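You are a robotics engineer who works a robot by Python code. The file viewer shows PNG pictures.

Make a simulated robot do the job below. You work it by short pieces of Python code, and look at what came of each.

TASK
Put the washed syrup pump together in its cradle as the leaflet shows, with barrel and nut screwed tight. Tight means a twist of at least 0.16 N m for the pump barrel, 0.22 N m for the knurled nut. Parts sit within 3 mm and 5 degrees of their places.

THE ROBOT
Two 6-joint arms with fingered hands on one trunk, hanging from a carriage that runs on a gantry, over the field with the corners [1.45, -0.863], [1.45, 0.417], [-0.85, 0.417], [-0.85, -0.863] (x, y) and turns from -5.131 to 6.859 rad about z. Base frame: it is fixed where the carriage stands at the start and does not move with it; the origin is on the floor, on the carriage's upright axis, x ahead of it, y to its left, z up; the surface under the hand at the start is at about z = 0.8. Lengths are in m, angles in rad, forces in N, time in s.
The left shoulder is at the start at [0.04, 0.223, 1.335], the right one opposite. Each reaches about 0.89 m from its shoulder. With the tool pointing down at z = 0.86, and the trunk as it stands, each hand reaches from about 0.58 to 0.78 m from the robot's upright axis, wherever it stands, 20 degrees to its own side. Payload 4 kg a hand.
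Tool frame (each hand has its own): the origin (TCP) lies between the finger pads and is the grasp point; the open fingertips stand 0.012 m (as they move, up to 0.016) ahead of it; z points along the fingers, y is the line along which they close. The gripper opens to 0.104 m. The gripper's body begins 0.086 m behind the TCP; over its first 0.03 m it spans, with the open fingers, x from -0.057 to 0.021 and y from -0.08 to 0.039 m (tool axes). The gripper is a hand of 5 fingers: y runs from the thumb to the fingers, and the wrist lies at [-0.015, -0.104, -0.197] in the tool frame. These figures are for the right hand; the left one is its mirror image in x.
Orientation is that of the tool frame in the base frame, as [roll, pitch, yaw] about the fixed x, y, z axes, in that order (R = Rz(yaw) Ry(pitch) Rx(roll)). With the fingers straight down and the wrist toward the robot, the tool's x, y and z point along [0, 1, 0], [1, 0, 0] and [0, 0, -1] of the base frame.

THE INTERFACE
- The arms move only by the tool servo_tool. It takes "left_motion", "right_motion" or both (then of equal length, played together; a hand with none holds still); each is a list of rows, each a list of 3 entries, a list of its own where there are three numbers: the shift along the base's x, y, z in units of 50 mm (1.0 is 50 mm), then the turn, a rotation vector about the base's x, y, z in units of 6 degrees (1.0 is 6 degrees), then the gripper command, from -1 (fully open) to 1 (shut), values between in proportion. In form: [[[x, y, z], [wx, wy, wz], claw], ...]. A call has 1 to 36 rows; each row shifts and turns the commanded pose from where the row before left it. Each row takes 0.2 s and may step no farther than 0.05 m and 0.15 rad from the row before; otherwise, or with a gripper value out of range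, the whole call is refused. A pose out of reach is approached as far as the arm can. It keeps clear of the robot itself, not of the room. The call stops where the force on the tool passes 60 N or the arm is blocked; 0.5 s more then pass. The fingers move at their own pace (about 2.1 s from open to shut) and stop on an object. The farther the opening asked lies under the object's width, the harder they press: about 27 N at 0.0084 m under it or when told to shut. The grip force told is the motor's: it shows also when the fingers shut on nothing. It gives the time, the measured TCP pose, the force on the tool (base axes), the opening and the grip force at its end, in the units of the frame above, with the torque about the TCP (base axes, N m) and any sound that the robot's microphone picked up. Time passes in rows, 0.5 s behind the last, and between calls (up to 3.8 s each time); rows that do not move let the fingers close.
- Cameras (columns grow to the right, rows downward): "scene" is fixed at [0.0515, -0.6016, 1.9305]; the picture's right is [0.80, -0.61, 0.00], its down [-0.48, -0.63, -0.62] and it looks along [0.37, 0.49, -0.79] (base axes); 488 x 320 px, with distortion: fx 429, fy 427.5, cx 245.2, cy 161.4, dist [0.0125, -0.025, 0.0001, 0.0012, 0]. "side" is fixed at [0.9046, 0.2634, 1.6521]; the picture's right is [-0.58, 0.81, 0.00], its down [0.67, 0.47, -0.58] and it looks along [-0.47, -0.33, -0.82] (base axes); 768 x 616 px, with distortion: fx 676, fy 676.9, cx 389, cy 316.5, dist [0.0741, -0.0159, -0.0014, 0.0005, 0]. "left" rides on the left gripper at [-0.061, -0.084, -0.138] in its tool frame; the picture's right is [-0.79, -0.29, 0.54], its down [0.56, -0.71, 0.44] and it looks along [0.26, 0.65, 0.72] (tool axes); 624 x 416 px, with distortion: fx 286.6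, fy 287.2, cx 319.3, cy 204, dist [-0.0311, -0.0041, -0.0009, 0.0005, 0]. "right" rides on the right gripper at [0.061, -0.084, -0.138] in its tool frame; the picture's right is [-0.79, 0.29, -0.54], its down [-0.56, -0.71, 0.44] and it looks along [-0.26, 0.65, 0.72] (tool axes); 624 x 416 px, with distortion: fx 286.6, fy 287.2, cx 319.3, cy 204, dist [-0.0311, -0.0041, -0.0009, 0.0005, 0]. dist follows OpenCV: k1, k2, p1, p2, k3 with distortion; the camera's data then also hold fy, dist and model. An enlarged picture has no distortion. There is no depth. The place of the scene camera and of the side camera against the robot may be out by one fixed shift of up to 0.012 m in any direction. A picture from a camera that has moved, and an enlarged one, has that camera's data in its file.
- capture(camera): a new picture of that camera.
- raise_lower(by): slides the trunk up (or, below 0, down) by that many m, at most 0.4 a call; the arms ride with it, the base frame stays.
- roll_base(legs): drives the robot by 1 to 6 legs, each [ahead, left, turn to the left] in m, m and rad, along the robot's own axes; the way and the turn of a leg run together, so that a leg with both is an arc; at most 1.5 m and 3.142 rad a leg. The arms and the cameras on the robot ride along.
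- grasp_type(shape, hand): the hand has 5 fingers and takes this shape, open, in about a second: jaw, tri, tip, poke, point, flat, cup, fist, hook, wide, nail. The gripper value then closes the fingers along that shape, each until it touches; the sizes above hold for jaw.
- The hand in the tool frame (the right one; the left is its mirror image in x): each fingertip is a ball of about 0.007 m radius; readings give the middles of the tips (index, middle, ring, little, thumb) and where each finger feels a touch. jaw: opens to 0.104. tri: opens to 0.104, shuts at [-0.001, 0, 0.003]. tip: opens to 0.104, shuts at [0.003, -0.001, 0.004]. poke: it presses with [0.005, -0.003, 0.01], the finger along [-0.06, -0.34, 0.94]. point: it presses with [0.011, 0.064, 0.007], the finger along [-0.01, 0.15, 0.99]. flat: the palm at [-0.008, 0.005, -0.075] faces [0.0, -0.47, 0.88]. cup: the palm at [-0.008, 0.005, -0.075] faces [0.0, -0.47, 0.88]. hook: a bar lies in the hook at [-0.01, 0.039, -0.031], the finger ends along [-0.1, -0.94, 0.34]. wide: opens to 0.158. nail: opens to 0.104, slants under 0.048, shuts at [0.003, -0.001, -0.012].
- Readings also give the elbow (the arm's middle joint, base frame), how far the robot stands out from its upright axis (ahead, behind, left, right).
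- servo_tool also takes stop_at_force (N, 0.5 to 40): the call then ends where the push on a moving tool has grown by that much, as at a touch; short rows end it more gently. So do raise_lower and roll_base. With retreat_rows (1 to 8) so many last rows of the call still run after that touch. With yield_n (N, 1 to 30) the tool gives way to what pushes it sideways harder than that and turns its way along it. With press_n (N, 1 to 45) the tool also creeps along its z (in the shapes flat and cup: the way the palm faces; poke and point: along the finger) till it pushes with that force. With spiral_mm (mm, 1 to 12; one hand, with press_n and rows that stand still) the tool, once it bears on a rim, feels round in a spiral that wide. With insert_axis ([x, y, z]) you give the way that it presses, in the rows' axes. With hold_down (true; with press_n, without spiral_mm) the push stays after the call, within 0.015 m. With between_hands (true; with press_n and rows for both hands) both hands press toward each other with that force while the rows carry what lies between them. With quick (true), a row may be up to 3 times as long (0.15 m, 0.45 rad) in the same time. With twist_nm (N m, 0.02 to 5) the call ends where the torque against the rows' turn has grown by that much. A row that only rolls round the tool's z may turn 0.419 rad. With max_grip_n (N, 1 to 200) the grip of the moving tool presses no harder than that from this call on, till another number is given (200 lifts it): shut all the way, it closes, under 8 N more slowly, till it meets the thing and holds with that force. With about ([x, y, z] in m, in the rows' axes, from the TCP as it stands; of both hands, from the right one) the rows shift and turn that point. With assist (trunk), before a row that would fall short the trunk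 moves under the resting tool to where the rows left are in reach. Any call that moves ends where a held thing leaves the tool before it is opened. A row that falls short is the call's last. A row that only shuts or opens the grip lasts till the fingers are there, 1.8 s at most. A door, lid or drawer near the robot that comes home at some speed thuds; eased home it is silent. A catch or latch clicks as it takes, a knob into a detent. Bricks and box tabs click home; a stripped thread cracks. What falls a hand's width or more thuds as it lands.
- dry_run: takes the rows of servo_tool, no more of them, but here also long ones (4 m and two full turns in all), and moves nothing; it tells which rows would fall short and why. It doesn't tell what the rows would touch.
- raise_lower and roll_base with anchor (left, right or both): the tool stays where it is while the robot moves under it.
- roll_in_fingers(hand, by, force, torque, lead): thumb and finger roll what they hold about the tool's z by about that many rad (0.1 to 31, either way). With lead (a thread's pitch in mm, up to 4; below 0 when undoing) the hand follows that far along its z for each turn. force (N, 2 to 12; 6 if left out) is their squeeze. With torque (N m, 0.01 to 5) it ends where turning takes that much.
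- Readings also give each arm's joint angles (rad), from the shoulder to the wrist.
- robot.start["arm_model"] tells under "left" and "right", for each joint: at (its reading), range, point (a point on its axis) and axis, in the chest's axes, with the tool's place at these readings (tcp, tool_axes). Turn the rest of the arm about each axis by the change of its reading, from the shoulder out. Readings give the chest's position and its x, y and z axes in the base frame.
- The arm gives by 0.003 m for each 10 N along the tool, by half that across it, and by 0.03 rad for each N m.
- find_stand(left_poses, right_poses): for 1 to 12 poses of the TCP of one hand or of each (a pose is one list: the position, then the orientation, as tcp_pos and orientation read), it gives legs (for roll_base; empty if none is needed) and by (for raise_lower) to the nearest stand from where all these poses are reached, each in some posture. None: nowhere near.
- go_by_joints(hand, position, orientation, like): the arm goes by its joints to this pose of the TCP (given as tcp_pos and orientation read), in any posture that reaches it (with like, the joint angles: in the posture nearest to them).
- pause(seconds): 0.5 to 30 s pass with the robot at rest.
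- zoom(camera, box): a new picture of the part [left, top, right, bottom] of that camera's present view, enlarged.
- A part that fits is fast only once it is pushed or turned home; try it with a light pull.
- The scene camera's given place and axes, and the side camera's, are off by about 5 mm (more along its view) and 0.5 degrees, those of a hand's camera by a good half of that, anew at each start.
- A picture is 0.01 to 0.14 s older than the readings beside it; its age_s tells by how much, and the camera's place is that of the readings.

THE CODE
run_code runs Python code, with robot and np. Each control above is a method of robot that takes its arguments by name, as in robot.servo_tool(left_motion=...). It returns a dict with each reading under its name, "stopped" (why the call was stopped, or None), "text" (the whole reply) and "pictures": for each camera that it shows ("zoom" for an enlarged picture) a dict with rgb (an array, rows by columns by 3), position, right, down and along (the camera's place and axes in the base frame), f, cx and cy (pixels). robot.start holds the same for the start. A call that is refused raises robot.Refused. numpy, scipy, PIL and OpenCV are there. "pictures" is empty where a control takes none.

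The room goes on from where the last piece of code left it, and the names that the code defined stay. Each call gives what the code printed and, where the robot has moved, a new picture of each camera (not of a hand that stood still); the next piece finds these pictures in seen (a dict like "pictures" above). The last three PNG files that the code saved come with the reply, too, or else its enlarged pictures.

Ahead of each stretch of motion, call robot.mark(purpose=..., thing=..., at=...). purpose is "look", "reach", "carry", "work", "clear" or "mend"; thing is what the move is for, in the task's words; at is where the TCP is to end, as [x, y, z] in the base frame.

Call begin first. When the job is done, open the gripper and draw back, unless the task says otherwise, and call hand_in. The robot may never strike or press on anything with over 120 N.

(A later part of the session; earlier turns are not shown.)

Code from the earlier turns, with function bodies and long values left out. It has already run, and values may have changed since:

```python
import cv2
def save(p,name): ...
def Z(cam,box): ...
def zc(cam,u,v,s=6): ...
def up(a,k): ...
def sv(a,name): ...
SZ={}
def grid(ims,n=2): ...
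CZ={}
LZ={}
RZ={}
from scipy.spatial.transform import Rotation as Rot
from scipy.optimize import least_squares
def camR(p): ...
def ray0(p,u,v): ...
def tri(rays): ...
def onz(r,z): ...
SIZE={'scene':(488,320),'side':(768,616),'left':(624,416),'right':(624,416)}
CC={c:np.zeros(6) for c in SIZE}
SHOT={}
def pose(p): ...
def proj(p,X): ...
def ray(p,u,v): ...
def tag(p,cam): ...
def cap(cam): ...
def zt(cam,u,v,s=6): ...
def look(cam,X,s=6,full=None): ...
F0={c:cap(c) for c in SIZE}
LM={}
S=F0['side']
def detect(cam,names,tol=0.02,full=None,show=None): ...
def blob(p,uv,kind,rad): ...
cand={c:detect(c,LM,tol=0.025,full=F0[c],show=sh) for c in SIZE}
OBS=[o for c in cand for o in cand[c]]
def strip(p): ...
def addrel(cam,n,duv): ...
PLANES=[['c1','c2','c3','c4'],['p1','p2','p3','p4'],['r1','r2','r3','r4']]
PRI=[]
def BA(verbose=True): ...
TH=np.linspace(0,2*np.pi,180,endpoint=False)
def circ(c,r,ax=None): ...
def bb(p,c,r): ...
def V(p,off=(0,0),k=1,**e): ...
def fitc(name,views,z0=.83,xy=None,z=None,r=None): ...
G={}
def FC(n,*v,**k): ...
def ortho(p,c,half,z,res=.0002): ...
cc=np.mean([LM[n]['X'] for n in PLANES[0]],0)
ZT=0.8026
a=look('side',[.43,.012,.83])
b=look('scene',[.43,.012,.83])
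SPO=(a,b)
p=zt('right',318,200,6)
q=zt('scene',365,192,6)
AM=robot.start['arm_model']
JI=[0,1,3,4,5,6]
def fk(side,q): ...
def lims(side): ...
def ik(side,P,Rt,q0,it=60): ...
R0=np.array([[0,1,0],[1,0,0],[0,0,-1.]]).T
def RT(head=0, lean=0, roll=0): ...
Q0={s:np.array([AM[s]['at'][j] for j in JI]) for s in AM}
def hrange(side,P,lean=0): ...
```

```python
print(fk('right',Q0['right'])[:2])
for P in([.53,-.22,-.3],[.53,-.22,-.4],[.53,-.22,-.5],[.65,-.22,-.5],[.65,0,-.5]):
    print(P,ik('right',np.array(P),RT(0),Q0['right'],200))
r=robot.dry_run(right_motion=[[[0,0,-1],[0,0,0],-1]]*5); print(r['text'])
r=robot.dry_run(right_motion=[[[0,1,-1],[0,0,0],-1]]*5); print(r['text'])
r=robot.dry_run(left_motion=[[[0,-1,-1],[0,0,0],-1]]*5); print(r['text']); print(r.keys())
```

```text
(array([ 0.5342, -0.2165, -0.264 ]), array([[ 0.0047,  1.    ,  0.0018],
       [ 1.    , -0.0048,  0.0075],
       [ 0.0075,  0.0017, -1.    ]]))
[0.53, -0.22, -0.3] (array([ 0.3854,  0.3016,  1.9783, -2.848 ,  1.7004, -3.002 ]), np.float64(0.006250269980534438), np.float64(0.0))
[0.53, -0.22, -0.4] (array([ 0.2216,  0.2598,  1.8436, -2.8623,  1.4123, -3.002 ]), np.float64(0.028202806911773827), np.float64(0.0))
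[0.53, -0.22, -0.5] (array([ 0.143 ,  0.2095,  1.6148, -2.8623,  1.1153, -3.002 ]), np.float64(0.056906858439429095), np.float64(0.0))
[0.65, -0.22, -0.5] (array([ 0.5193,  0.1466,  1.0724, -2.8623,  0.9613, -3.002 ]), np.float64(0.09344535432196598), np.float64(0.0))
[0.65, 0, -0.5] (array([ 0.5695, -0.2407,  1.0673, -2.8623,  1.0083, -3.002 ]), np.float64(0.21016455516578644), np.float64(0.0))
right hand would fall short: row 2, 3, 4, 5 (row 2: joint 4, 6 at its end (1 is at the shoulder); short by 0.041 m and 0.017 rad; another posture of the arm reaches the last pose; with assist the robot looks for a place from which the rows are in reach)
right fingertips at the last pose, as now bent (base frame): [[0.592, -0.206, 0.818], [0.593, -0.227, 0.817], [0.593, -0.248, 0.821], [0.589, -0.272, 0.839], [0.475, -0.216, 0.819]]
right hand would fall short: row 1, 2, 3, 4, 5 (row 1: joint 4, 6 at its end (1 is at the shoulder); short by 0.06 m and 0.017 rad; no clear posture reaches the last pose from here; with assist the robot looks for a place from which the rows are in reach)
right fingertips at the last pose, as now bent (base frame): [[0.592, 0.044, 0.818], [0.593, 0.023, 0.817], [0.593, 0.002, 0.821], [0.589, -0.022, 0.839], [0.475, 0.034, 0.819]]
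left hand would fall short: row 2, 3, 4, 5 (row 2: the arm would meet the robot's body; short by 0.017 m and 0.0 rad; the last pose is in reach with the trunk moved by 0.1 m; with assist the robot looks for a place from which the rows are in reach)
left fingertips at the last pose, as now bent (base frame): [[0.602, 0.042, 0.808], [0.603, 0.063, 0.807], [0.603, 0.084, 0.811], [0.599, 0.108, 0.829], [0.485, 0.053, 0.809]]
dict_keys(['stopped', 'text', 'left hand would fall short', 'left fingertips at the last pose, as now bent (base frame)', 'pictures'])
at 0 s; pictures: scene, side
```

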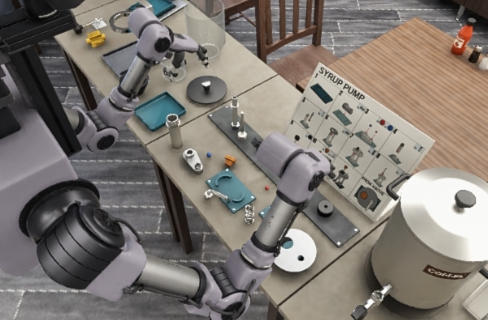

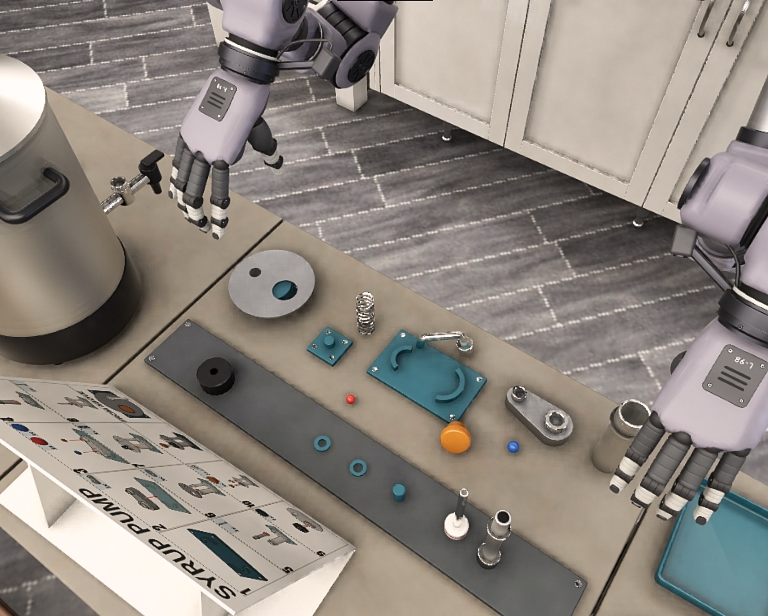

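```python
QN={'left':Q0['left'].copy(),'right':np.array([.469,.296,1.992,.302,-1.796,.132])}
print(ik('right',np.array(AM['right']['tcp']),np.array(AM['right']['tool_axes']).T,QN['right']))
def hrange(side,P,lean=0):
    q,e,m=ik(side,P,RT(0,lean),QN[side])
    if e>1e-3: return None
    out=[]
    for sg in(-1,1):
        qq=q.copy(); h=0
        while abs(h)<180:
            q2,e,m=ik(side,P,RT(h+sg*10,lean),qq,25)
            if e>1e-3 or m<0.03: break
            qq=q2;h+=sg*10
        out.append(h)
    return out+[round(float(q[1]),2)]
for dz in(-.64,-.56,-.48,-.40):
    print('dz',dz)
    for x in(.42,.5,.58,.66):
        print('  x',x,[(y,hrange('left',np.array([x,y,dz]))) for y in(.3,.2,.1,0,-.1)])
def rows_between(P0,Ra,P1,Rb,g,n):
    dv=(np.array(P1)-P0)/n/.05; w=Rot.from_matrix(Rb@Ra.T).as_rotvec()/n/np.radians(6)
    return [[dv.tolist(),w.tolist(),g] for _ in range(n)]
PL=np.array(robot.start['left_tcp_pos']); RL=Rot.from_euler('xyz',robot.start['left_orientation']).as_matrix()
for P in ([.5,.1,.75],[.5,.05,.75],[.5,0,.75],[.58,.1,.78],[.58,.05,.78],[.58,0,.78],[.64,0.05,.9],[.64,0,.9],[.64,-.05,.9]):
    t=robot.dry_run(left_motion=rows_between(PL,RL,P,RT(0),-1,12))['text'].split('\n')[0]
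    print(P,ik('left',np.array(P)-[0,0,1.3341],RT(0),QN['left'])[0][:3],t[:150])
```

```text
(array([ 0.4691, -0.2215,  2.0094, -0.2217, -1.8208, -0.0871]), np.float64(0.00013898497688130633), np.float64(0.17992569674521555))
dz -0.64
  x 0.42 [(0.3, [-150, 160, 0.07]), (0.2, [-170, 150, -0.17]), (0.1, [-150, 0, -0.39]), (0, None), (-0.1, None)]
  x 0.5 [(0.3, [-80, 110, 0.06]), (0.2, [-90, 100, -0.15]), (0.1, [-100, 30, -0.33]), (0, None), (-0.1, None)]
  x 0.58 [(0.3, [-40, 60, 0.05]), (0.2, [-50, 50, -0.12]), (0.1, [-50, 30, -0.27]), (0, [-30, 0, -0.35]), (-0.1, None)]
  x 0.66 [(0.3, None), (0.2, None), (0.1, None), (0, None), (-0.1, None)]
dz -0.56
  x 0.42 [(0.3, [-120, 140, 0.1]), (0.2, [-120, 40, -0.23]), (0.1, None), (0, None), (-0.1, None)]
  x 0.5 [(0.3, [-120, 150, 0.08]), (0.2, [-140, 140, -0.18]), (0.1, None), (0, None), (-0.1, None)]
  x 0.58 [(0.3, [-70, 100, 0.06]), (0.2, [-80, 90, -0.15]), (0.1, [-90, 10, -0.34]), (0, None), (-0.1, None)]
  x 0.66 [(0.3, [-30, 50, 0.05]), (0.2, [-40, 40, -0.12]), (0.1, [-40, 20, -0.27]), (0, None), (-0.1, None)]
dz -0.48
  x 0.42 [(0.3, [-100, 110, 0.13]), (0.2, [-100, 10, -0.3]), (0.1, None), (0, None), (-0.1, None)]
  x 0.5 [(0.3, [-110, 120, 0.1]), (0.2, [-110, 30, -0.23]), (0.1, None), (0, None), (-0.1, None)]
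  x 0.58 [(0.3, [-100, 120, 0.07]), (0.2, [-110, 120, -0.18]), (0.1, [-110, 0, -0.4]), (0, None), (-0.1, None)]
  x 0.66 [(0.3, [-50, 80, 0.06]), (0.2, [-60, 70, -0.14]), (0.1, [-70, 30, -0.32]), (0, None), (-0.1, None)]
dz -0.4
  x 0.42 [(0.3, [-100, 100, 0.17]), (0.2, [-80, 0, -0.38]), (0.1, None), (0, None), (-0.1, None)]
  x 0.5 [(0.3, [-90, 100, 0.12]), (0.2, [-80, 10, -0.28]), (0.1, None), (0, None), (-0.1, None)]
  x 0.58 [(0.3, [-100, 120, 0.09]), (0.2, [-100, 120, -0.2]), (0.1, None), (0, None), (-0.1, None)]
  x 0.66 [(0.3, [-70, 100, 0.06]), (0.2, [-80, 90, -0.16]), (0.1, [-80, 0, -0.36]), (0, None), (-0.1, None)]
[0.5, 0.1, 0.75] [ 0.0646 -0.39    1.3306] left hand would fall short: row 6, 7, 8, 9, 10, 11, 12 (row 6: the arm would meet the robot's body; short by 0.031 m and 0.0 rad; no clear posture rea
[0.5, 0.05, 0.75] [ 0.0771 -0.4014  1.2425] left hand would fall short: row 5, 6, 7, 8, 9, 10, 11, 12 (row 5: the arm would meet the robot's body; short by 0.036 m and 0.0 rad; the last pose is 
[0.5, 0, 0.75] [ 0.0931 -0.4014  1.1507] left hand would fall short: row 4, 5, 6, 7, 8, 9, 10, 11, 12 (row 4: the arm would meet the robot's body; short by 0.025 m and 0.0 rad; no clear postu
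[0.58, 0.1, 0.78] [ 0.3072 -0.3417  1.1229] left hand would fall short: row 6, 7, 8, 9, 10, 11, 12 (row 6: the arm would meet the robot's body; short by 0.015 m and 0.0 rad; no clear posture rea
[0.58, 0.05, 0.78] [ 0.3311 -0.4014  1.0204] left hand would fall short: row 5, 6, 7, 8, 9, 10, 11, 12 (row 5: the arm would meet the robot's body; short by 0.023 m and 0.0 rad; the last pose is 
[0.58, 0, 0.78] [ 0.3638 -0.4014  0.9025] left hand would fall short: row 4, 5, 6, 7, 8, 9, 10, 11, 12 (row 4: the arm would meet the robot's body; short by 0.013 m and 0.0 rad; no clear postu
[0.64, 0.05, 0.9] [ 0.5273 -0.4014  1.124 ] left hand would fall short: row 6, 7, 8, 9, 10, 11, 12 (row 6: the arm would meet the robot's body; short by 0.023 m and 0.0 rad; the last pose is in 
[0.64, 0, 0.9] [ 0.5514 -0.4014  1.028 ] left hand would fall short: row 5, 6, 7, 8, 9, 10, 11, 12 (row 5: the arm would meet the robot's body; short by 0.026 m and 0.0 rad; the last pose is 
[0.64, -0.05, 0.9] [ 0.5821 -0.4014  0.9241] left hand would fall short: row 4, 5, 6, 7, 8, 9, 10, 11, 12 (row 4: the arm would meet the robot's body; short by 0.015 m and 0.0 rad; the last pose
at 0 s; pictures: scene, side
```

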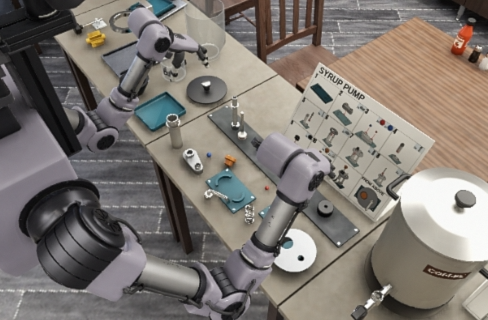

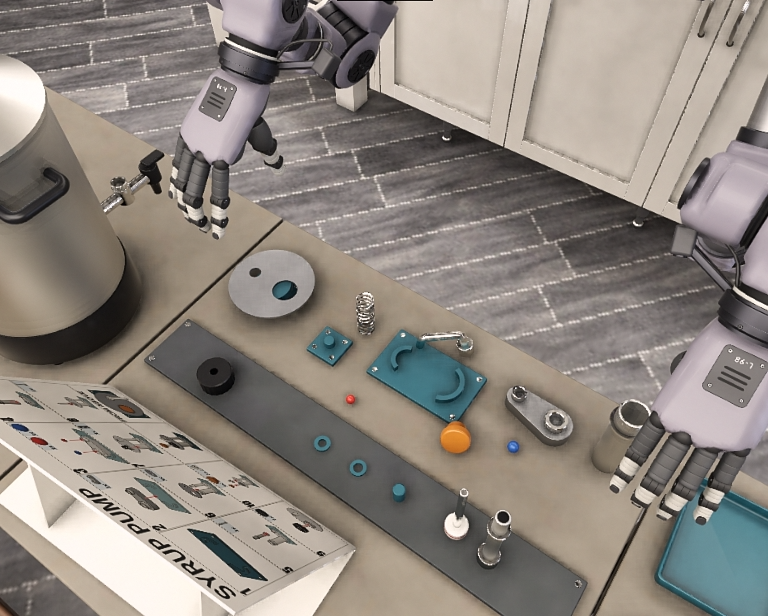

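```python
a,b=SPO
def ov(p,pts,col=(255,0,255),k=1,im=None,closed=False):
    im=up(p['rgb'],k) if im is None else im
    q=(proj(p,np.asarray(pts))+.5)*k-.5
    cv2.polylines(im,[np.round(q*16).astype(np.int32)],closed,col,1,cv2.LINE_AA,4); return im
def T2(u1,v1,u2,v2): return tri([ray(a,u1,v1),ray(b,(u2-768)/1.5,v2/1.5)])
print('sock top',T2(515,327,1052,236)); print('elbow',T2(497,267,1066,206)); print('bend',T2(258,283,1214,266)); print('tip',T2(242,333,1230,307))
# knob: silhouettes in three views -> two cylinders
KV=[look('side',[.545,.105,.82]),look('scene',[.545,.105,.82]),LZ['knob']]
def omask(p):
    im=np.asarray(p['rgb']).astype(np.float32); m=((im[...,0]>1.9*im[...,2])&(im[...,0]>1.25*im[...,1])).astype(np.uint8)
    cs,_=cv2.findContours(m,cv2.RETR_EXTERNAL,cv2.CHAIN_APPROX_NONE); return max(cs,key=cv2.contourArea)[:,0,:].astype(float)
KC=[omask(p) for p in KV]
def kax(h,e): return np.array([np.cos(e)*np.cos(h),np.cos(e)*np.sin(h),np.sin(e)])
def kpolys(p,c,ax,R1,t1,R2,t2,ch=.0015):
    head=np.vstack([circ(c+ax*t1/2,R1-ch,ax),circ(c+ax*(t1/2-ch),R1,ax),circ(c-ax*t1/2,R1,ax)]); neck=np.vstack([circ(c,R2,ax),circ(c-ax*(t1/2+t2),R2,ax)])
    return [cv2.convexHull(proj(p,X).astype(np.float32)) for X in(head,neck)]
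def kres(x,KV,KC):
    r=[]
    for p,C in zip(KV,KC):
        P=kpolys(p,x[:3],kax(x[3],x[4]),*x[5:9]); s=((x[:3]-pose(p)[0])@pose(p)[1][:,2])/p['f']*1000
        r+=[(max(cv2.pointPolygonTest(q,(float(u),float(v)),True) for q in P)-.5)*s for u,v in C[::max(1,len(C)//80)]]
    return np.array(r)
s=least_squares(kres,[.548,.108,.822,.2,.4,.02,.012,.013,.016],args=(KV,KC),diff_step=None,x_scale=[1e-3]*3+[.05,.05]+[1e-3]*4,jac=lambda x,*A:np.stack([(kres(x+d,*A)-kres(x-d,*A))/(2*d.max()) for d in np.diag([1e-4]*3+[5e-3]*2+[1e-4]*4)],1),loss='soft_l1',f_scale=.3)
KN=s.x; print(KN,np.degrees(KN[3:5]),np.sqrt(np.mean(s.fun**2)))
ims=[]
for p in KV:
    im=np.asarray(p['rgb']).astype(np.uint8).copy()
    for q in kpolys(p,KN[:3],kax(*KN[3:5]),*KN[5:]): cv2.polylines(im,[np.round(q).astype(np.int32)],True,(0,0,255),1)
    ims.append(cv2.getRectSubPix(im,(320,320),tuple(map(float,proj(p,KN[:3])))))
sv(np.hstack(ims),'a.png')
sv(grid([Z('side',[120,0,420,250]),Z('side',[520,250,768,540]),up(Z('scene',[100,0,230,110])['rgb'],1.5),Z('left',[0,100,450,416])]),'b.png')
```

```text
sock top (array([0.411 , 0.0376, 0.8213]), [np.float64(0.27), np.float64(0.27)])
elbow (array([0.4136, 0.0312, 0.8451]), [np.float64(0.75), np.float64(0.75)])
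bend (array([ 0.4434, -0.0147,  0.8355]), [np.float64(1.05), np.float64(1.05)])
tip (array([ 0.4455, -0.0182,  0.8126]), [np.float64(0.1), np.float64(0.1)])
[0.5466 0.1064 0.823  0.4572 0.4488 0.0198 0.0107 0.0131 0.017 ] [26.1939 25.7118] 0.2524589096217094
at 0 s; pictures: a.png, b.png
```

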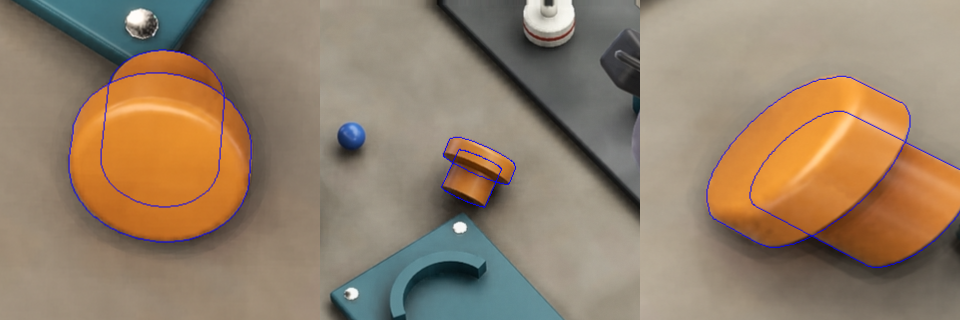

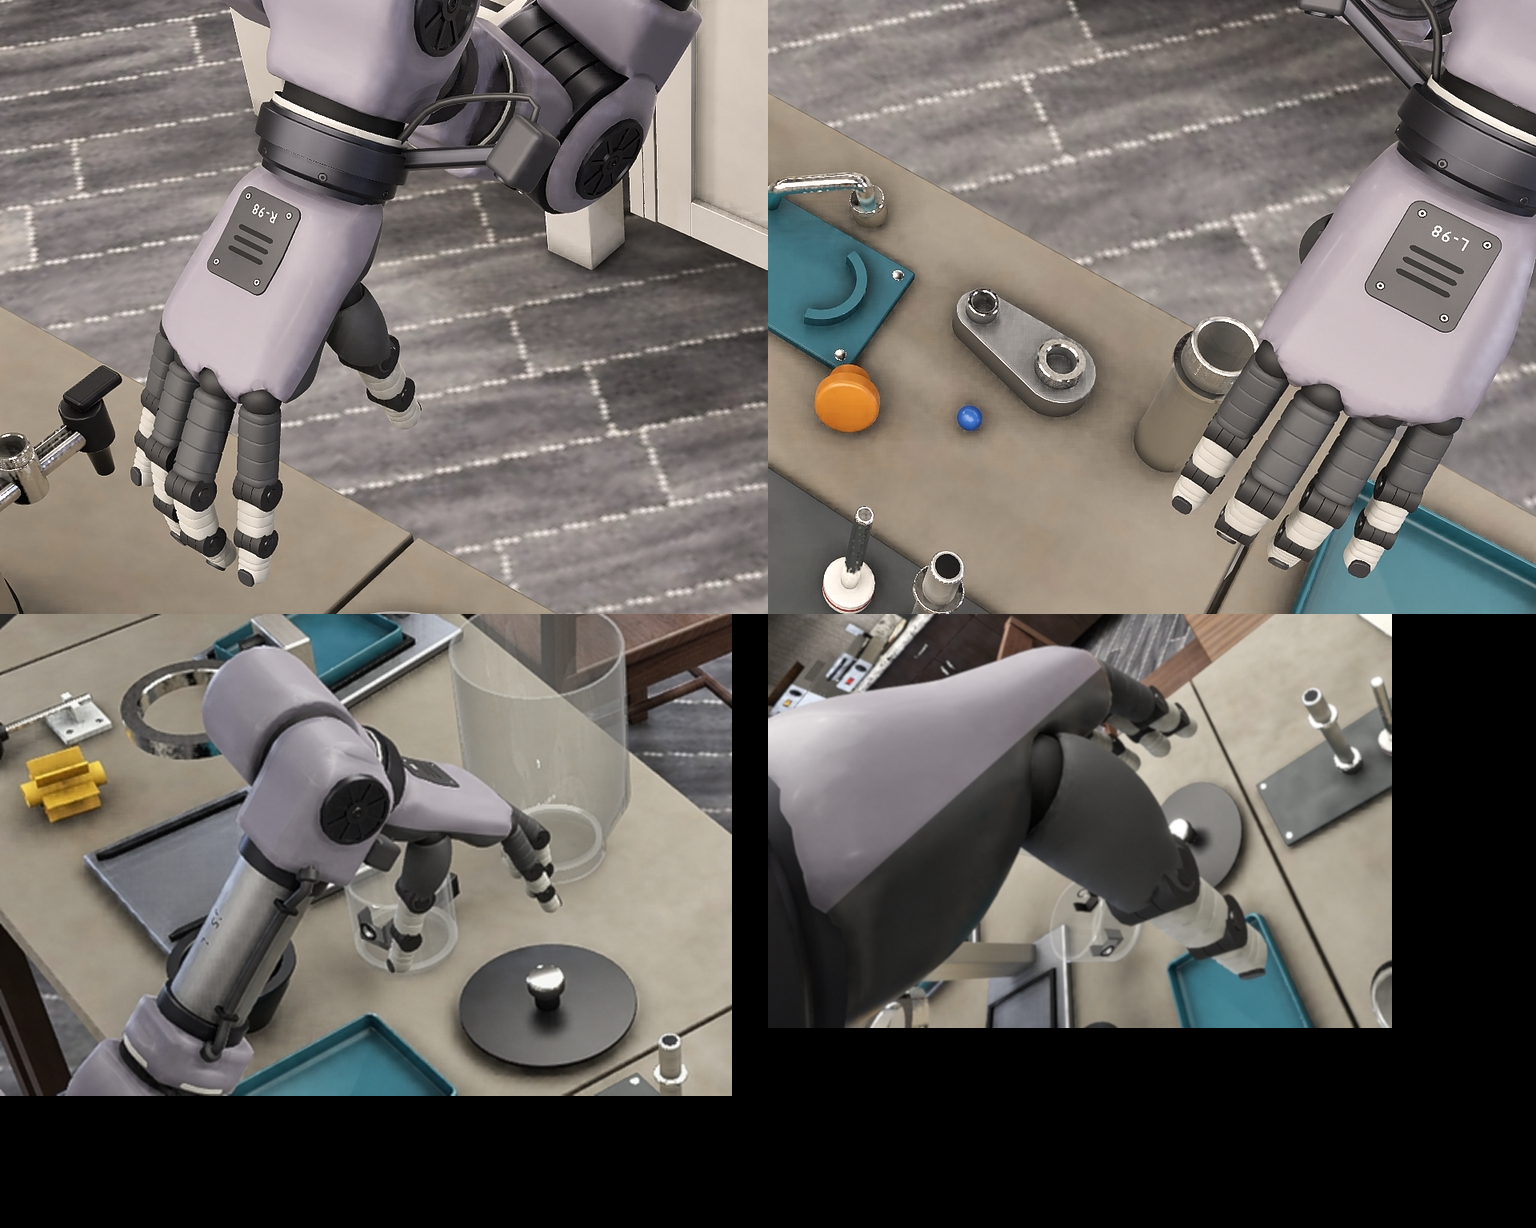

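```python
import time
def rod(a,t):
    K=np.array([[0,-a[2],a[1]],[a[2],0,-a[0]],[-a[1],a[0],0]]); return np.eye(3)+np.sin(t)*K+(1-np.cos(t))*K@K
_M={s:(np.array([AM[s]['point'][j] for j in JI]),np.array([np.array(AM[s]['axis'][j])/np.linalg.norm(AM[s]['axis'][j]) for j in JI]),np.array([AM[s]['at'][j] for j in JI]),np.array(AM[s]['tcp']),Rot.from_matrix(np.array(AM[s]['tool_axes']).T).as_matrix(),lims(s)) for s in AM}
def fkb(side,q):
    P,A,at,tcp,Rt,L=_M[side]; n=len(q); R=np.tile(np.eye(3),(n,1,1)); t=np.zeros((n,3)); pts=[];axs=[]
    for k in range(6):
        pts.append(R@P[k]+t); axs.append(R@A[k]); a=A[k]
        K=np.array([[0,-a[2],a[1]],[a[2],0,-a[0]],[-a[1],a[0],0]]); th=(q[:,k]-at[k])[:,None,None]
        Rj=np.eye(3)+np.sin(th)*K+(1-np.cos(th))*(K@K)
        t=t+np.einsum('nij,nj->ni',R,P[k]-Rj@P[k]); R=R@Rj
    return R@tcp+t,R@Rt,np.stack(pts,1),np.stack(axs,1)
def ikb(side,P,Rt,q0,it=30):
    n=len(P); q=np.broadcast_to(q0,(n,6)).copy(); L=_M[side][5]
    for i in range(it):
        p,R,pts,axs=fkb(side,q); e=np.c_[P-p,.3*Rot.from_matrix(Rt@R.transpose(0,2,1)).as_rotvec()]
        Jt=np.concatenate([np.cross(axs,p[:,None]-pts),.3*axs],2)
        dq=np.linalg.solve(Jt@Jt.transpose(0,2,1)+2e-4*np.eye(6),(Jt@e[...,None]))[...,0]
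        q=np.clip(q+dq*np.minimum(1,.35/(np.abs(dq).max(1,keepdims=True)+1e-9)),L[:,0],L[:,1])
    return q,np.linalg.norm(e,axis=1),pts
def Rz(d): return Rot.from_euler('z',d,degrees=True).as_matrix()
def score(side,stands,P,Rw,q0,j2min=-.12):
    st=np.array(stands,float); Rb=Rot.from_euler('z',st[:,2:3],degrees=True).as_matrix(); o=np.c_[st[:,:2],st[:,3]]
    q,e,pts=ikb(side,np.einsum('nji,nj->ni',Rb,np.array(P)-o),Rb.transpose(0,2,1)@Rw,q0); L=_M[side][5].copy(); L[1,0]=j2min; L[2,0]=.45
    m=np.minimum(q-L[:,0],L[:,1]-q).min(1); m=np.minimum(m,np.abs(q[:,4])-.15); m[e>1e-3]=-1
    return m,q,np.einsum('nij,nkj->nki',Rb,pts)+o[:,None]
NEED=dict(body=([.448,.185,.817],[-7.6]),bodyP=([.479,.027,.825],[0]),blue=([.505,.172,.815],[-30,0]),red=([.573,-.048,.815],[-40,-15,10]),
 barrel=([.4475,.278,.92],[-20,10,40]),barP=([.479,.043,.99],[-20]),barP2=([.479,.043,.95],[20]),riser=([.649,.217,.94],[-30,0,30]),risP=([.479,-.017,.99],[-20,10]),
 lid=([.49,-.263,.826],[-30,0]),lidP=([.479,.017,1.0],[0]),spring=([.461,-.105,.865],[-30,0]),plunger=([.641,.167,.92],[-30,0]),pluP=([.479,.043,1.09],[-30,0,20]),nut=([.658,-.22,.826],[-40,-15,10]))
ST=np.array([(x,y,h,z) for x in(-.2,-.15,-.1,-.05,0,.05) for y in(-.45,-.35,-.25,-.15,-.05) for h in(0,-15,-30,-45) for z in(1.334,1.40)])
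t0=time.time(); SC={}
for k,(P,hs) in NEED.items(): SC[k]=np.max([score('left',ST,P,RT(h),QN['left'])[0] for h in hs],0)
M=np.array(list(SC.values())); print(time.time()-t0, list(SC))
for i in np.argsort(-M.min(0)-.01*M.mean(0))[:8]: print(ST[i],M[:,i].round(2))
print()
keep=[i for i,k in enumerate(SC) if k not in('lid','nut')]
for i in np.argsort(-M[keep].min(0))[:6]: print(ST[i],M[:,i].round(2))
# spout socket with lean
def bbx(p,c,r,ax):
    q=proj(p,circ(c,r,ax)); return dict(L=q[:,0].min(),R=q[:,0].max(),T=q[:,1].min(),B=q[:,1].max())
def crop(p,X,w,k):
    q=proj(p,np.array(X)); x0,y0=int(q[0]-w/2),int(q[1]-w/2); x0=max(x0,0);y0=max(y0,0)
    c=dict(p); c['rgb']=up(np.asarray(p['rgb'])[y0:y0+w,x0:x0+w],k); c['f']=p['f']*k; c['cx']=(p['cx']-x0+.5)*k-.5; c['cy']=(p['cy']-y0+.5)*k-.5; return c
ca,cb=crop(SPO[0],[.411,.038,.822],200,4),crop(SPO[1],[.411,.038,.822],100,8)
sv(grid([ca,cb]),'a.png')
```

```text
3.5128748416900635 ['body', 'bodyP', 'blue', 'red', 'barrel', 'barP', 'barP2', 'riser', 'risP', 'lid', 'lidP', 'spring', 'plunger', 'pluP', 'nut']
[ -0.05  -0.25 -15.     1.4 ] [ 0.4   0.42  0.62  0.39  0.63  0.45  0.48  0.54  0.42 -0.15  0.41  0.22  0.65  0.26 -0.03]
[ 0.   -0.35  0.    1.4 ] [ 0.59  0.4   0.59  0.32  0.78  0.58  0.44  0.09  0.51 -0.2   0.49  0.21  0.25  0.46 -0.06]
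[ 0.05 -0.35  0.    1.4 ] [ 0.5   0.43  0.62  0.34  0.69  0.43  0.5   0.55  0.35 -0.25  0.34  0.22  0.63  0.2  -0.01]
[ 0.    -0.35   0.     1.334] [ 0.65  0.46  0.73  0.34  0.88  0.46  0.5   0.41  0.38 -0.27  0.37  0.23  0.53  0.4  -0.01]
[ -0.1    -0.25  -15.      1.334] [ 0.54  0.47  0.76  0.42  0.73  0.49  0.51  0.37  0.47 -0.13  0.45  0.26  0.51  0.41 -0.28]
[ -0.15  -0.15 -30.     1.4 ] [ 0.37  0.48  0.48  0.42  0.49  0.57  0.58  0.35  0.58  0.03  0.55  0.32  0.46  0.37 -1.  ]
[ 0.    -0.45   0.     1.334] [ 0.64  0.71  0.5   0.53  0.74  0.67  0.62 -1.    0.53  0.03  0.51  0.6  -1.    0.64  0.17]
[ -0.15   -0.05  -30.      1.334] [ 0.71  0.28  0.67  0.34  0.55  0.48  0.28  0.74  0.33 -0.12  0.32  0.08  0.7   0.33 -1.  ]

[ -0.15  -0.15 -30.     1.4 ] [ 0.37  0.48  0.48  0.42  0.49  0.57  0.58  0.35  0.58  0.03  0.55  0.32  0.46  0.37 -1.  ]
[ -0.1    -0.25  -15.      1.334] [ 0.54  0.47  0.76  0.42  0.73  0.49  0.51  0.37  0.47 -0.13  0.45  0.26  0.51  0.41 -0.28]
[ 0.    -0.35   0.     1.334] [ 0.65  0.46  0.73  0.34  0.88  0.46  0.5   0.41  0.38 -0.27  0.37  0.23  0.53  0.4  -0.01]
[ -0.05  -0.25 -15.     1.4 ] [ 0.4   0.42  0.62  0.39  0.63  0.45  0.48  0.54  0.42 -0.15  0.41  0.22  0.65  0.26 -0.03]
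[ 0.05 -0.35  0.    1.4 ] [ 0.5   0.43  0.62  0.34  0.69  0.43  0.5   0.55  0.35 -0.25  0.34  0.22  0.63  0.2  -0.01]
[ -0.2    -0.05  -30.      1.334] [ 0.72  0.32  0.71  0.27  0.6   0.54  0.32  0.33  0.38 -0.06  0.37  0.15  0.38  0.35 -1.  ]
at 0 s; pictures: a.png
```

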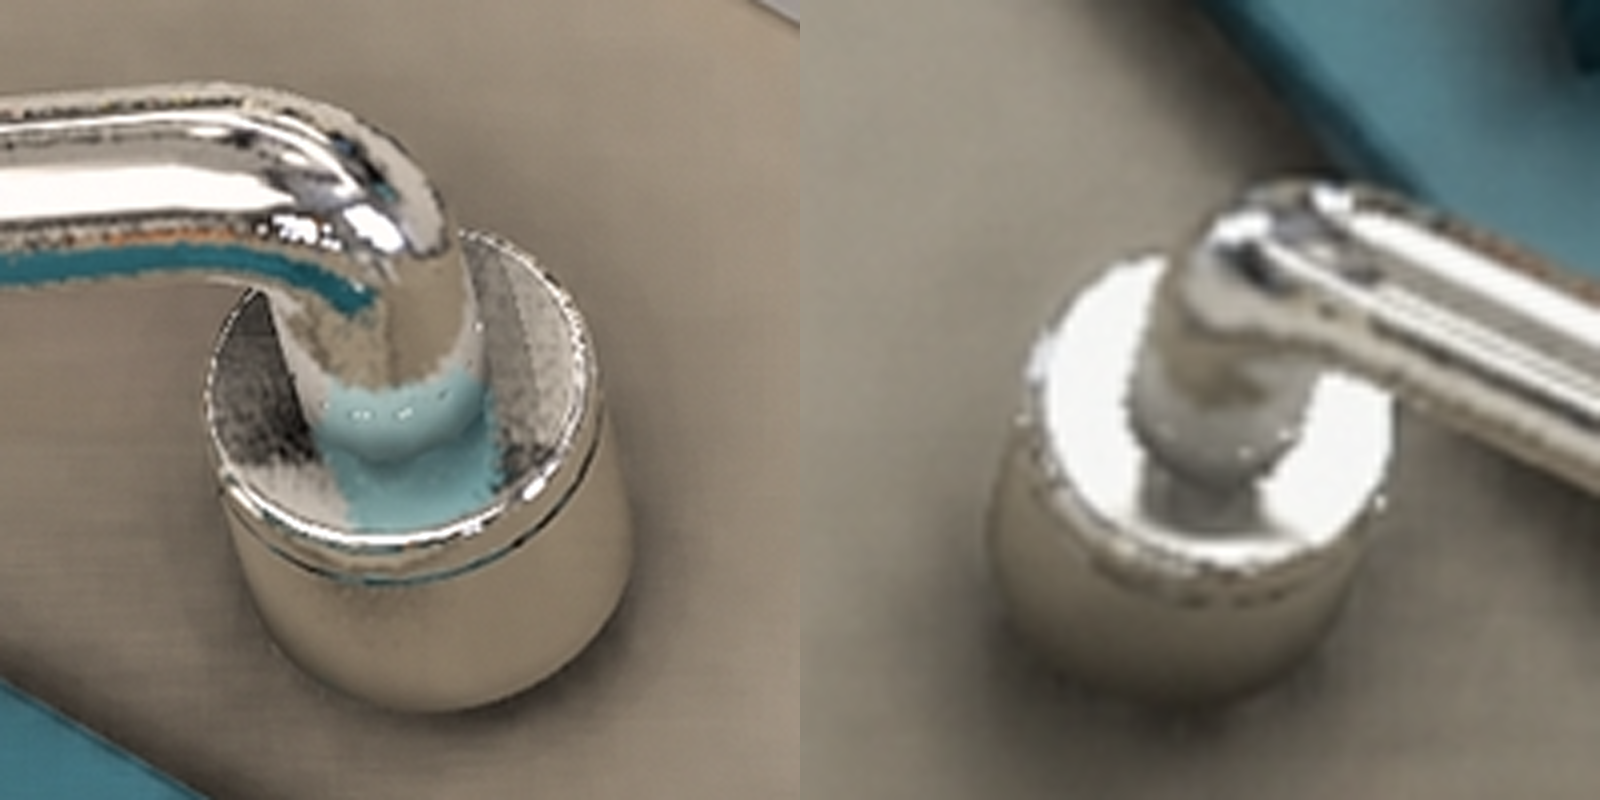

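```python
def sp_ax(x): return Rz(np.degrees(x[3]))@np.array([np.sin(x[4]),0,np.cos(x[4])])
def f(x):
    ax=sp_ax(x); r=[]
    for p,top,bot in((ca,dict(L=205,R=598,B=548),dict(R=635,B=713)),(cb,dict(L=227,R=598,T=252,B=572),dict(L=185,B=705))):
        s=np.linalg.norm(pose(p)[0]-x[:3])/p['f']*1000
        b=bbx(p,x[:3],x[5],ax); r+=[(b[k]-top[k])*s for k in top]
        b=bbx(p,x[:3]-ax*x[6],x[5]+.0004,ax); r+=[(b[k]-bot[k])*s for k in bot]
    r.append((np.degrees(x[3])+58.3)/3)
    return np.array(r)
s=least_squares(f,[.411,.0376,.822,-1,.2,.012,.018],x_scale=[1e-3]*3+[.1,.1,1e-3,1e-3]); print(s.x,np.degrees(s.x[3:5]),s.fun.round(2))
SX=s.x; ax=sp_ax(SX); print('low rim',(circ(SX[:3]-ax*SX[6],SX[5],ax))[:,2].min())
# spout frame: origin socket top, z axis, x toward the nozzle
Rs=Rz(-58.3)@Rot.from_euler('y',SX[4]).as_matrix()
for P in([0.4136,0.0312,0.8451],[0.4434,-0.0147,0.8355],[0.4455,-0.0182,0.8126]): print((np.array(P)-SX[:3])@Rs*1000)
ST2=np.array([(x,y,h,z) for x in np.arange(-.25,.11,.05) for y in np.arange(-.3,.31,.05) for h in(0,15,30,45,60) for z in(1.334,)])
for hd in (32,45):
    m,q,pts=score('right',ST2,[.41,.039,.815],RT(hd),Q0['right'],j2min=-.05); m2,_,_=score('right',ST2,[.41,.039,.92],RT(hd),Q0['right'],j2min=-.05); m=np.minimum(m,m2)
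    ok=np.where(m>.2)[0]; cost=np.hypot(ST2[ok,0],ST2[ok,1])+np.abs(ST2[ok,2])/150
    print('right flipped, heading',hd)
    for i in ok[np.argsort(cost)][:6]: print(ST2[i],m[i].round(2),q[i].round(2))
for st in([-0.1,-0.25,-15,1.334],[-.15,-.15,-30,1.4],[-.1,-.25,-22,1.37]):
    print(st,[(h,score('left',[st],[.41,.039,.815],RT(h),QN['left'])[0].round(2)) for h in(0,32,60)],[(h,score('left',[st],[.479,-.017,.97],RT(h),QN['left'])[0].round(2)) for h in(-55,-75,-90)])
```

```text
[ 0.4109  0.0373  0.8232 -1.0186  0.2157  0.0118  0.0176] [-58.3633  12.3574] [-0.1  -0.35  0.22 -0.1  -0.1  -0.14 -0.37 -0.33  0.05 -0.03  0.13 -0.02]
low rim 0.8034394010194938
[ 1.7696 -0.9091 22.8463]
[57.2678  0.3259 25.1775]
[66.1554  0.2735  3.6815]
right flipped, heading 32
[-0.15   0.05  45.     1.334] 0.2 [-0.32  0.84  1.78 -2.66  0.81 -2.6 ]
[-0.2    0.05  45.     1.334] 0.23 [-0.21  0.83  1.61 -2.53  0.77 -2.78]
[-0.2    0.1   45.     1.334] 0.28 [-0.35  0.98  1.6  -2.43  0.63 -2.72]
[-0.25  -0.05  60.     1.334] 0.32 [-0.25  0.97  1.5  -2.54  0.72 -2.49]
[-0.25  -0.1   60.     1.334] 0.24 [-0.08  0.83  1.46 -2.62  0.83 -2.59]
right flipped, heading 45
[-0.1    0.05  45.     1.334] 0.2 [-0.44  0.87  1.86 -2.55  0.7  -2.8 ]
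[-0.15  -0.1   60.     1.334] 0.21 [-0.28  0.83  1.74 -2.65  0.82 -2.61]
[-0.2   -0.05  60.     1.334] 0.22 [-0.37  1.01  1.61 -2.45  0.61 -2.65]
[-0.2   -0.1   60.     1.334] 0.24 [-0.2   0.86  1.57 -2.51  0.75 -2.76]
[-0.1, -0.25, -15, 1.334] [(0, array([0.53])), (32, array([0.33])), (60, array([0.23]))] [(-55, array([0.59])), (-75, array([0.42])), (-90, array([0.24]))]
[-0.15, -0.15, -30, 1.4] [(0, array([0.47])), (32, array([0.34])), (60, array([0.27]))] [(-55, array([0.71])), (-75, array([0.74])), (-90, array([0.56]))]
[-0.1, -0.25, -22, 1.37] [(0, array([0.63])), (32, array([0.46])), (60, array([0.36]))] [(-55, array([0.6])), (-75, array([0.74])), (-90, array([0.52]))]
at 0 s; pictures: none, as the robot has not moved
```

```python
pa=crop(look('side',[.645,.084,.82]),[.645,.084,.82],160,4); pb=crop(look('left',[.645,.084,.82]),[.645,.084,.82],200,3)
pc=crop(look('side',[.5195,-.128,.817]),[.5195,-.128,.817],160,4); pd=crop(look('right',[.5195,-.128,.817]),[.5195,-.128,.817],200,3)
sv(grid([pa,pb,pc,pd]),'a.png')
for uv in[(140,290),(128,325),(90,352),(40,362),(128,255)]: print('urn base',onz(ray(S,*uv),ZT))
print('urn knob',onz(ray(F0['scene'],465,198),1.2), tri([ray(F0['scene'],395,183),ray(S,25,205)]))
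NEED.update(lid=([.49,-.263,.826],[-60]),lidP=([.479,.017,1.0],[-60]),nut=([.658,-.22,.826],[-60,-40,-20]),spout=([.41,.039,.815],[32]),spoutP=([.479,-.017,1.0],[-60]),spoutT=([.645,.084,.83],[-60]),spring=([.461,-.105,.865],[-50,-30,0]))
ST=np.array([(x,y,h,z) for x in np.arange(-.16,.09,.04) for y in np.arange(-.42,-.09,.04) for h in(0,-10,-20,-30,-40) for z in(1.334,1.37,1.41)])
SC={}
for k,(P,hs) in NEED.items(): SC[k]=np.max([score('left',ST,P,RT(h),QN['left'])[0] for h in hs],0)
M=np.array(list(SC.values())); print(list(SC))
for i in np.argsort(-M.min(0)-.01*M.mean(0))[:8]: print(ST[i],M[:,i].round(2))
```

```text
urn base [ 0.6066 -0.4362  0.8026]
urn base [ 0.663  -0.401   0.8026]
urn base [ 0.7273 -0.4093  0.8026]
urn base [ 0.7792 -0.4537  0.8026]
urn base [ 0.5681 -0.505   0.8026]
urn knob [ 0.6916 -0.5057  1.2   ] (array([ 0.6963, -0.3712,  1.0996]), [np.float64(10.35), np.float64(10.35)])
['body', 'bodyP', 'blue', 'red', 'barrel', 'barP', 'barP2', 'riser', 'risP', 'lid', 'lidP', 'spring', 'plunger', 'pluP', 'nut', 'spout', 'spoutP', 'spoutT']
[ -0.04  -0.1  -30.     1.41] [ 0.38  0.27  0.51  0.35  0.09  0.27  0.27  0.83  0.31 -0.08  0.31  0.16  0.77  0.1   0.04  0.08  0.32  0.49]
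[  0.    -0.18 -20.     1.41] [ 0.32  0.29  0.47  0.33  0.15  0.25  0.3   0.76  0.26 -0.15  0.31  0.16  0.77  0.11  0.1   0.12  0.3   0.42]
[  0.04  -0.26 -10.     1.41] [ 0.33  0.34  0.56  0.33  0.38  0.28  0.38  0.78  0.24 -0.18  0.36  0.21  0.81  0.08  0.05  0.2   0.32  0.16]
[ -0.04  -0.14 -20.     1.37] [ 0.53  0.21  0.65  0.27  0.38  0.27  0.18  0.87  0.24 -0.19  0.34  0.07  0.8   0.11  0.01  0.03  0.35  0.4 ]
[ 0.08 -0.34  0.    1.37] [ 0.43  0.46  0.76  0.36  0.49  0.28  0.33  0.77  0.19 -0.2   0.4   0.32  0.7   0.04  0.01  0.33  0.34 -0.03]
[  0.    -0.14 -20.     1.41] [ 0.42  0.17  0.54  0.24  0.4   0.25  0.12  0.8   0.17 -0.22  0.3   0.03  0.81  0.12 -0.02  0.    0.3   0.51]
[  0.    -0.22 -10.     1.37] [ 0.52  0.24  0.69  0.25  0.57  0.27  0.21  0.73  0.28 -0.25  0.37  0.09  0.72  0.13  0.    0.08  0.35  0.22]
[  0.04  -0.22 -10.     1.41] [ 0.41  0.22  0.59  0.23  0.49  0.25  0.18  0.81  0.25 -0.27  0.32  0.06  0.74  0.11 -0.02  0.07  0.3   0.36]
at 0 s; pictures: a.png
```

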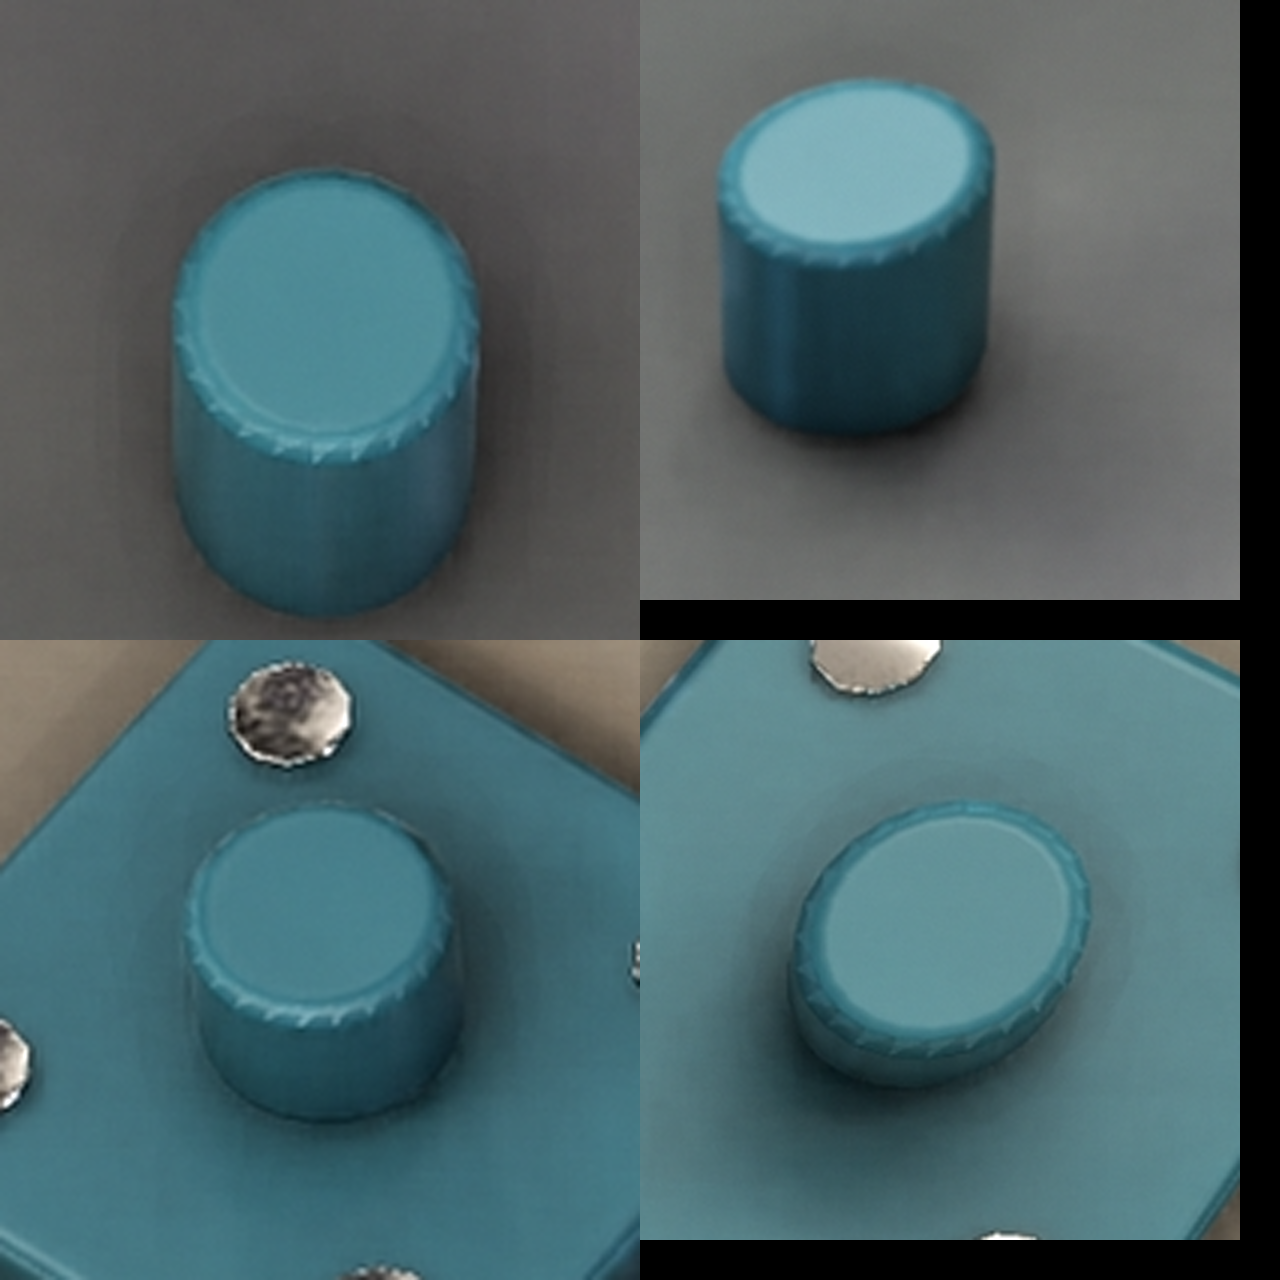

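```python
FC('pegR',V(pa,L=172,R=480,T=168,B=463),V(pb,(640,0),L=717,R=995,T=79,B=266))
FC('pegP',V(pc,(0,640),L=185,R=455,T=802,B=1028),V(pd,(640,640),L=797,R=1091,T=800,B=1057))
import re
for P,h in (([.5,.0,.80],0),([.42,.0,.80],0),([.6,.0,.82],0),([.55,0,1.0],0),([.62,-.05,.82],-50),([.5,0,.82],40)):
    P1=np.array([P[0],.33,P[2]]); rows=rows_between(PL,RL,P1,RT(h),-1,8)+rows_between(P1,RT(h),P,RT(h),-1,22)
    t=robot.dry_run(left_motion=rows)['text'].split('\n')[0]; m=re.search(r'row (\d+)',t)
    k=int(m.group(1))-1-8 if m else 22
    Pk=P1+(np.array(P)-P1)*k/22
    print(P,h,'last ok y',Pk[1].round(3),ikb('left',(Pk-[0,0,1.3341])[None],RT(h)[None],QN['left'])[0][0].round(2),t[t.find('('):][:60])
```

```text
pegR           [0.6495 0.0872 0.8355] D=15.9 res 0.05
pegP           [ 0.5195 -0.1279  0.8225] D=16.4 res 0.18
[0.5, 0.0, 0.8] 0 last ok y 0.21 [ 0.05 -0.17  1.62 -0.16 -1.02 -0.01] (row 17: the arm would meet the robot's body; short by 0.004
[0.42, 0.0, 0.8] 0 last ok y 0.225 [-0.18 -0.16  1.87 -0.13 -1.04 -0.05] (row 16: the arm would meet the robot's body; short by 0.005
[0.6, 0.0, 0.82] 0 last ok y 0.18 [ 0.35 -0.2   1.28 -0.23 -0.98  0.07] (row 19: the arm would meet the robot's body; short by 0.013
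[0.55, 0, 1.0] 0 last ok y 0.21 [ 0.37 -0.22  1.88 -0.21 -1.59 -0.07] (row 17: the arm would meet the robot's body; short by 0.014
[0.62, -0.05, 0.82] -50 last ok y 0.036 [ 0.6  -0.28  0.93  0.23 -1.08 -0.83] (row 26: the arm would meet the robot's body; short by 0.003
[0.5, 0, 0.82] 40 last ok y 0.27 [ 0.09 -0.17  1.55 -0.61 -1.16  0.78] (row 13: the arm would meet the robot's body; short by 0.006
at 0 s; pictures: scene, side
```

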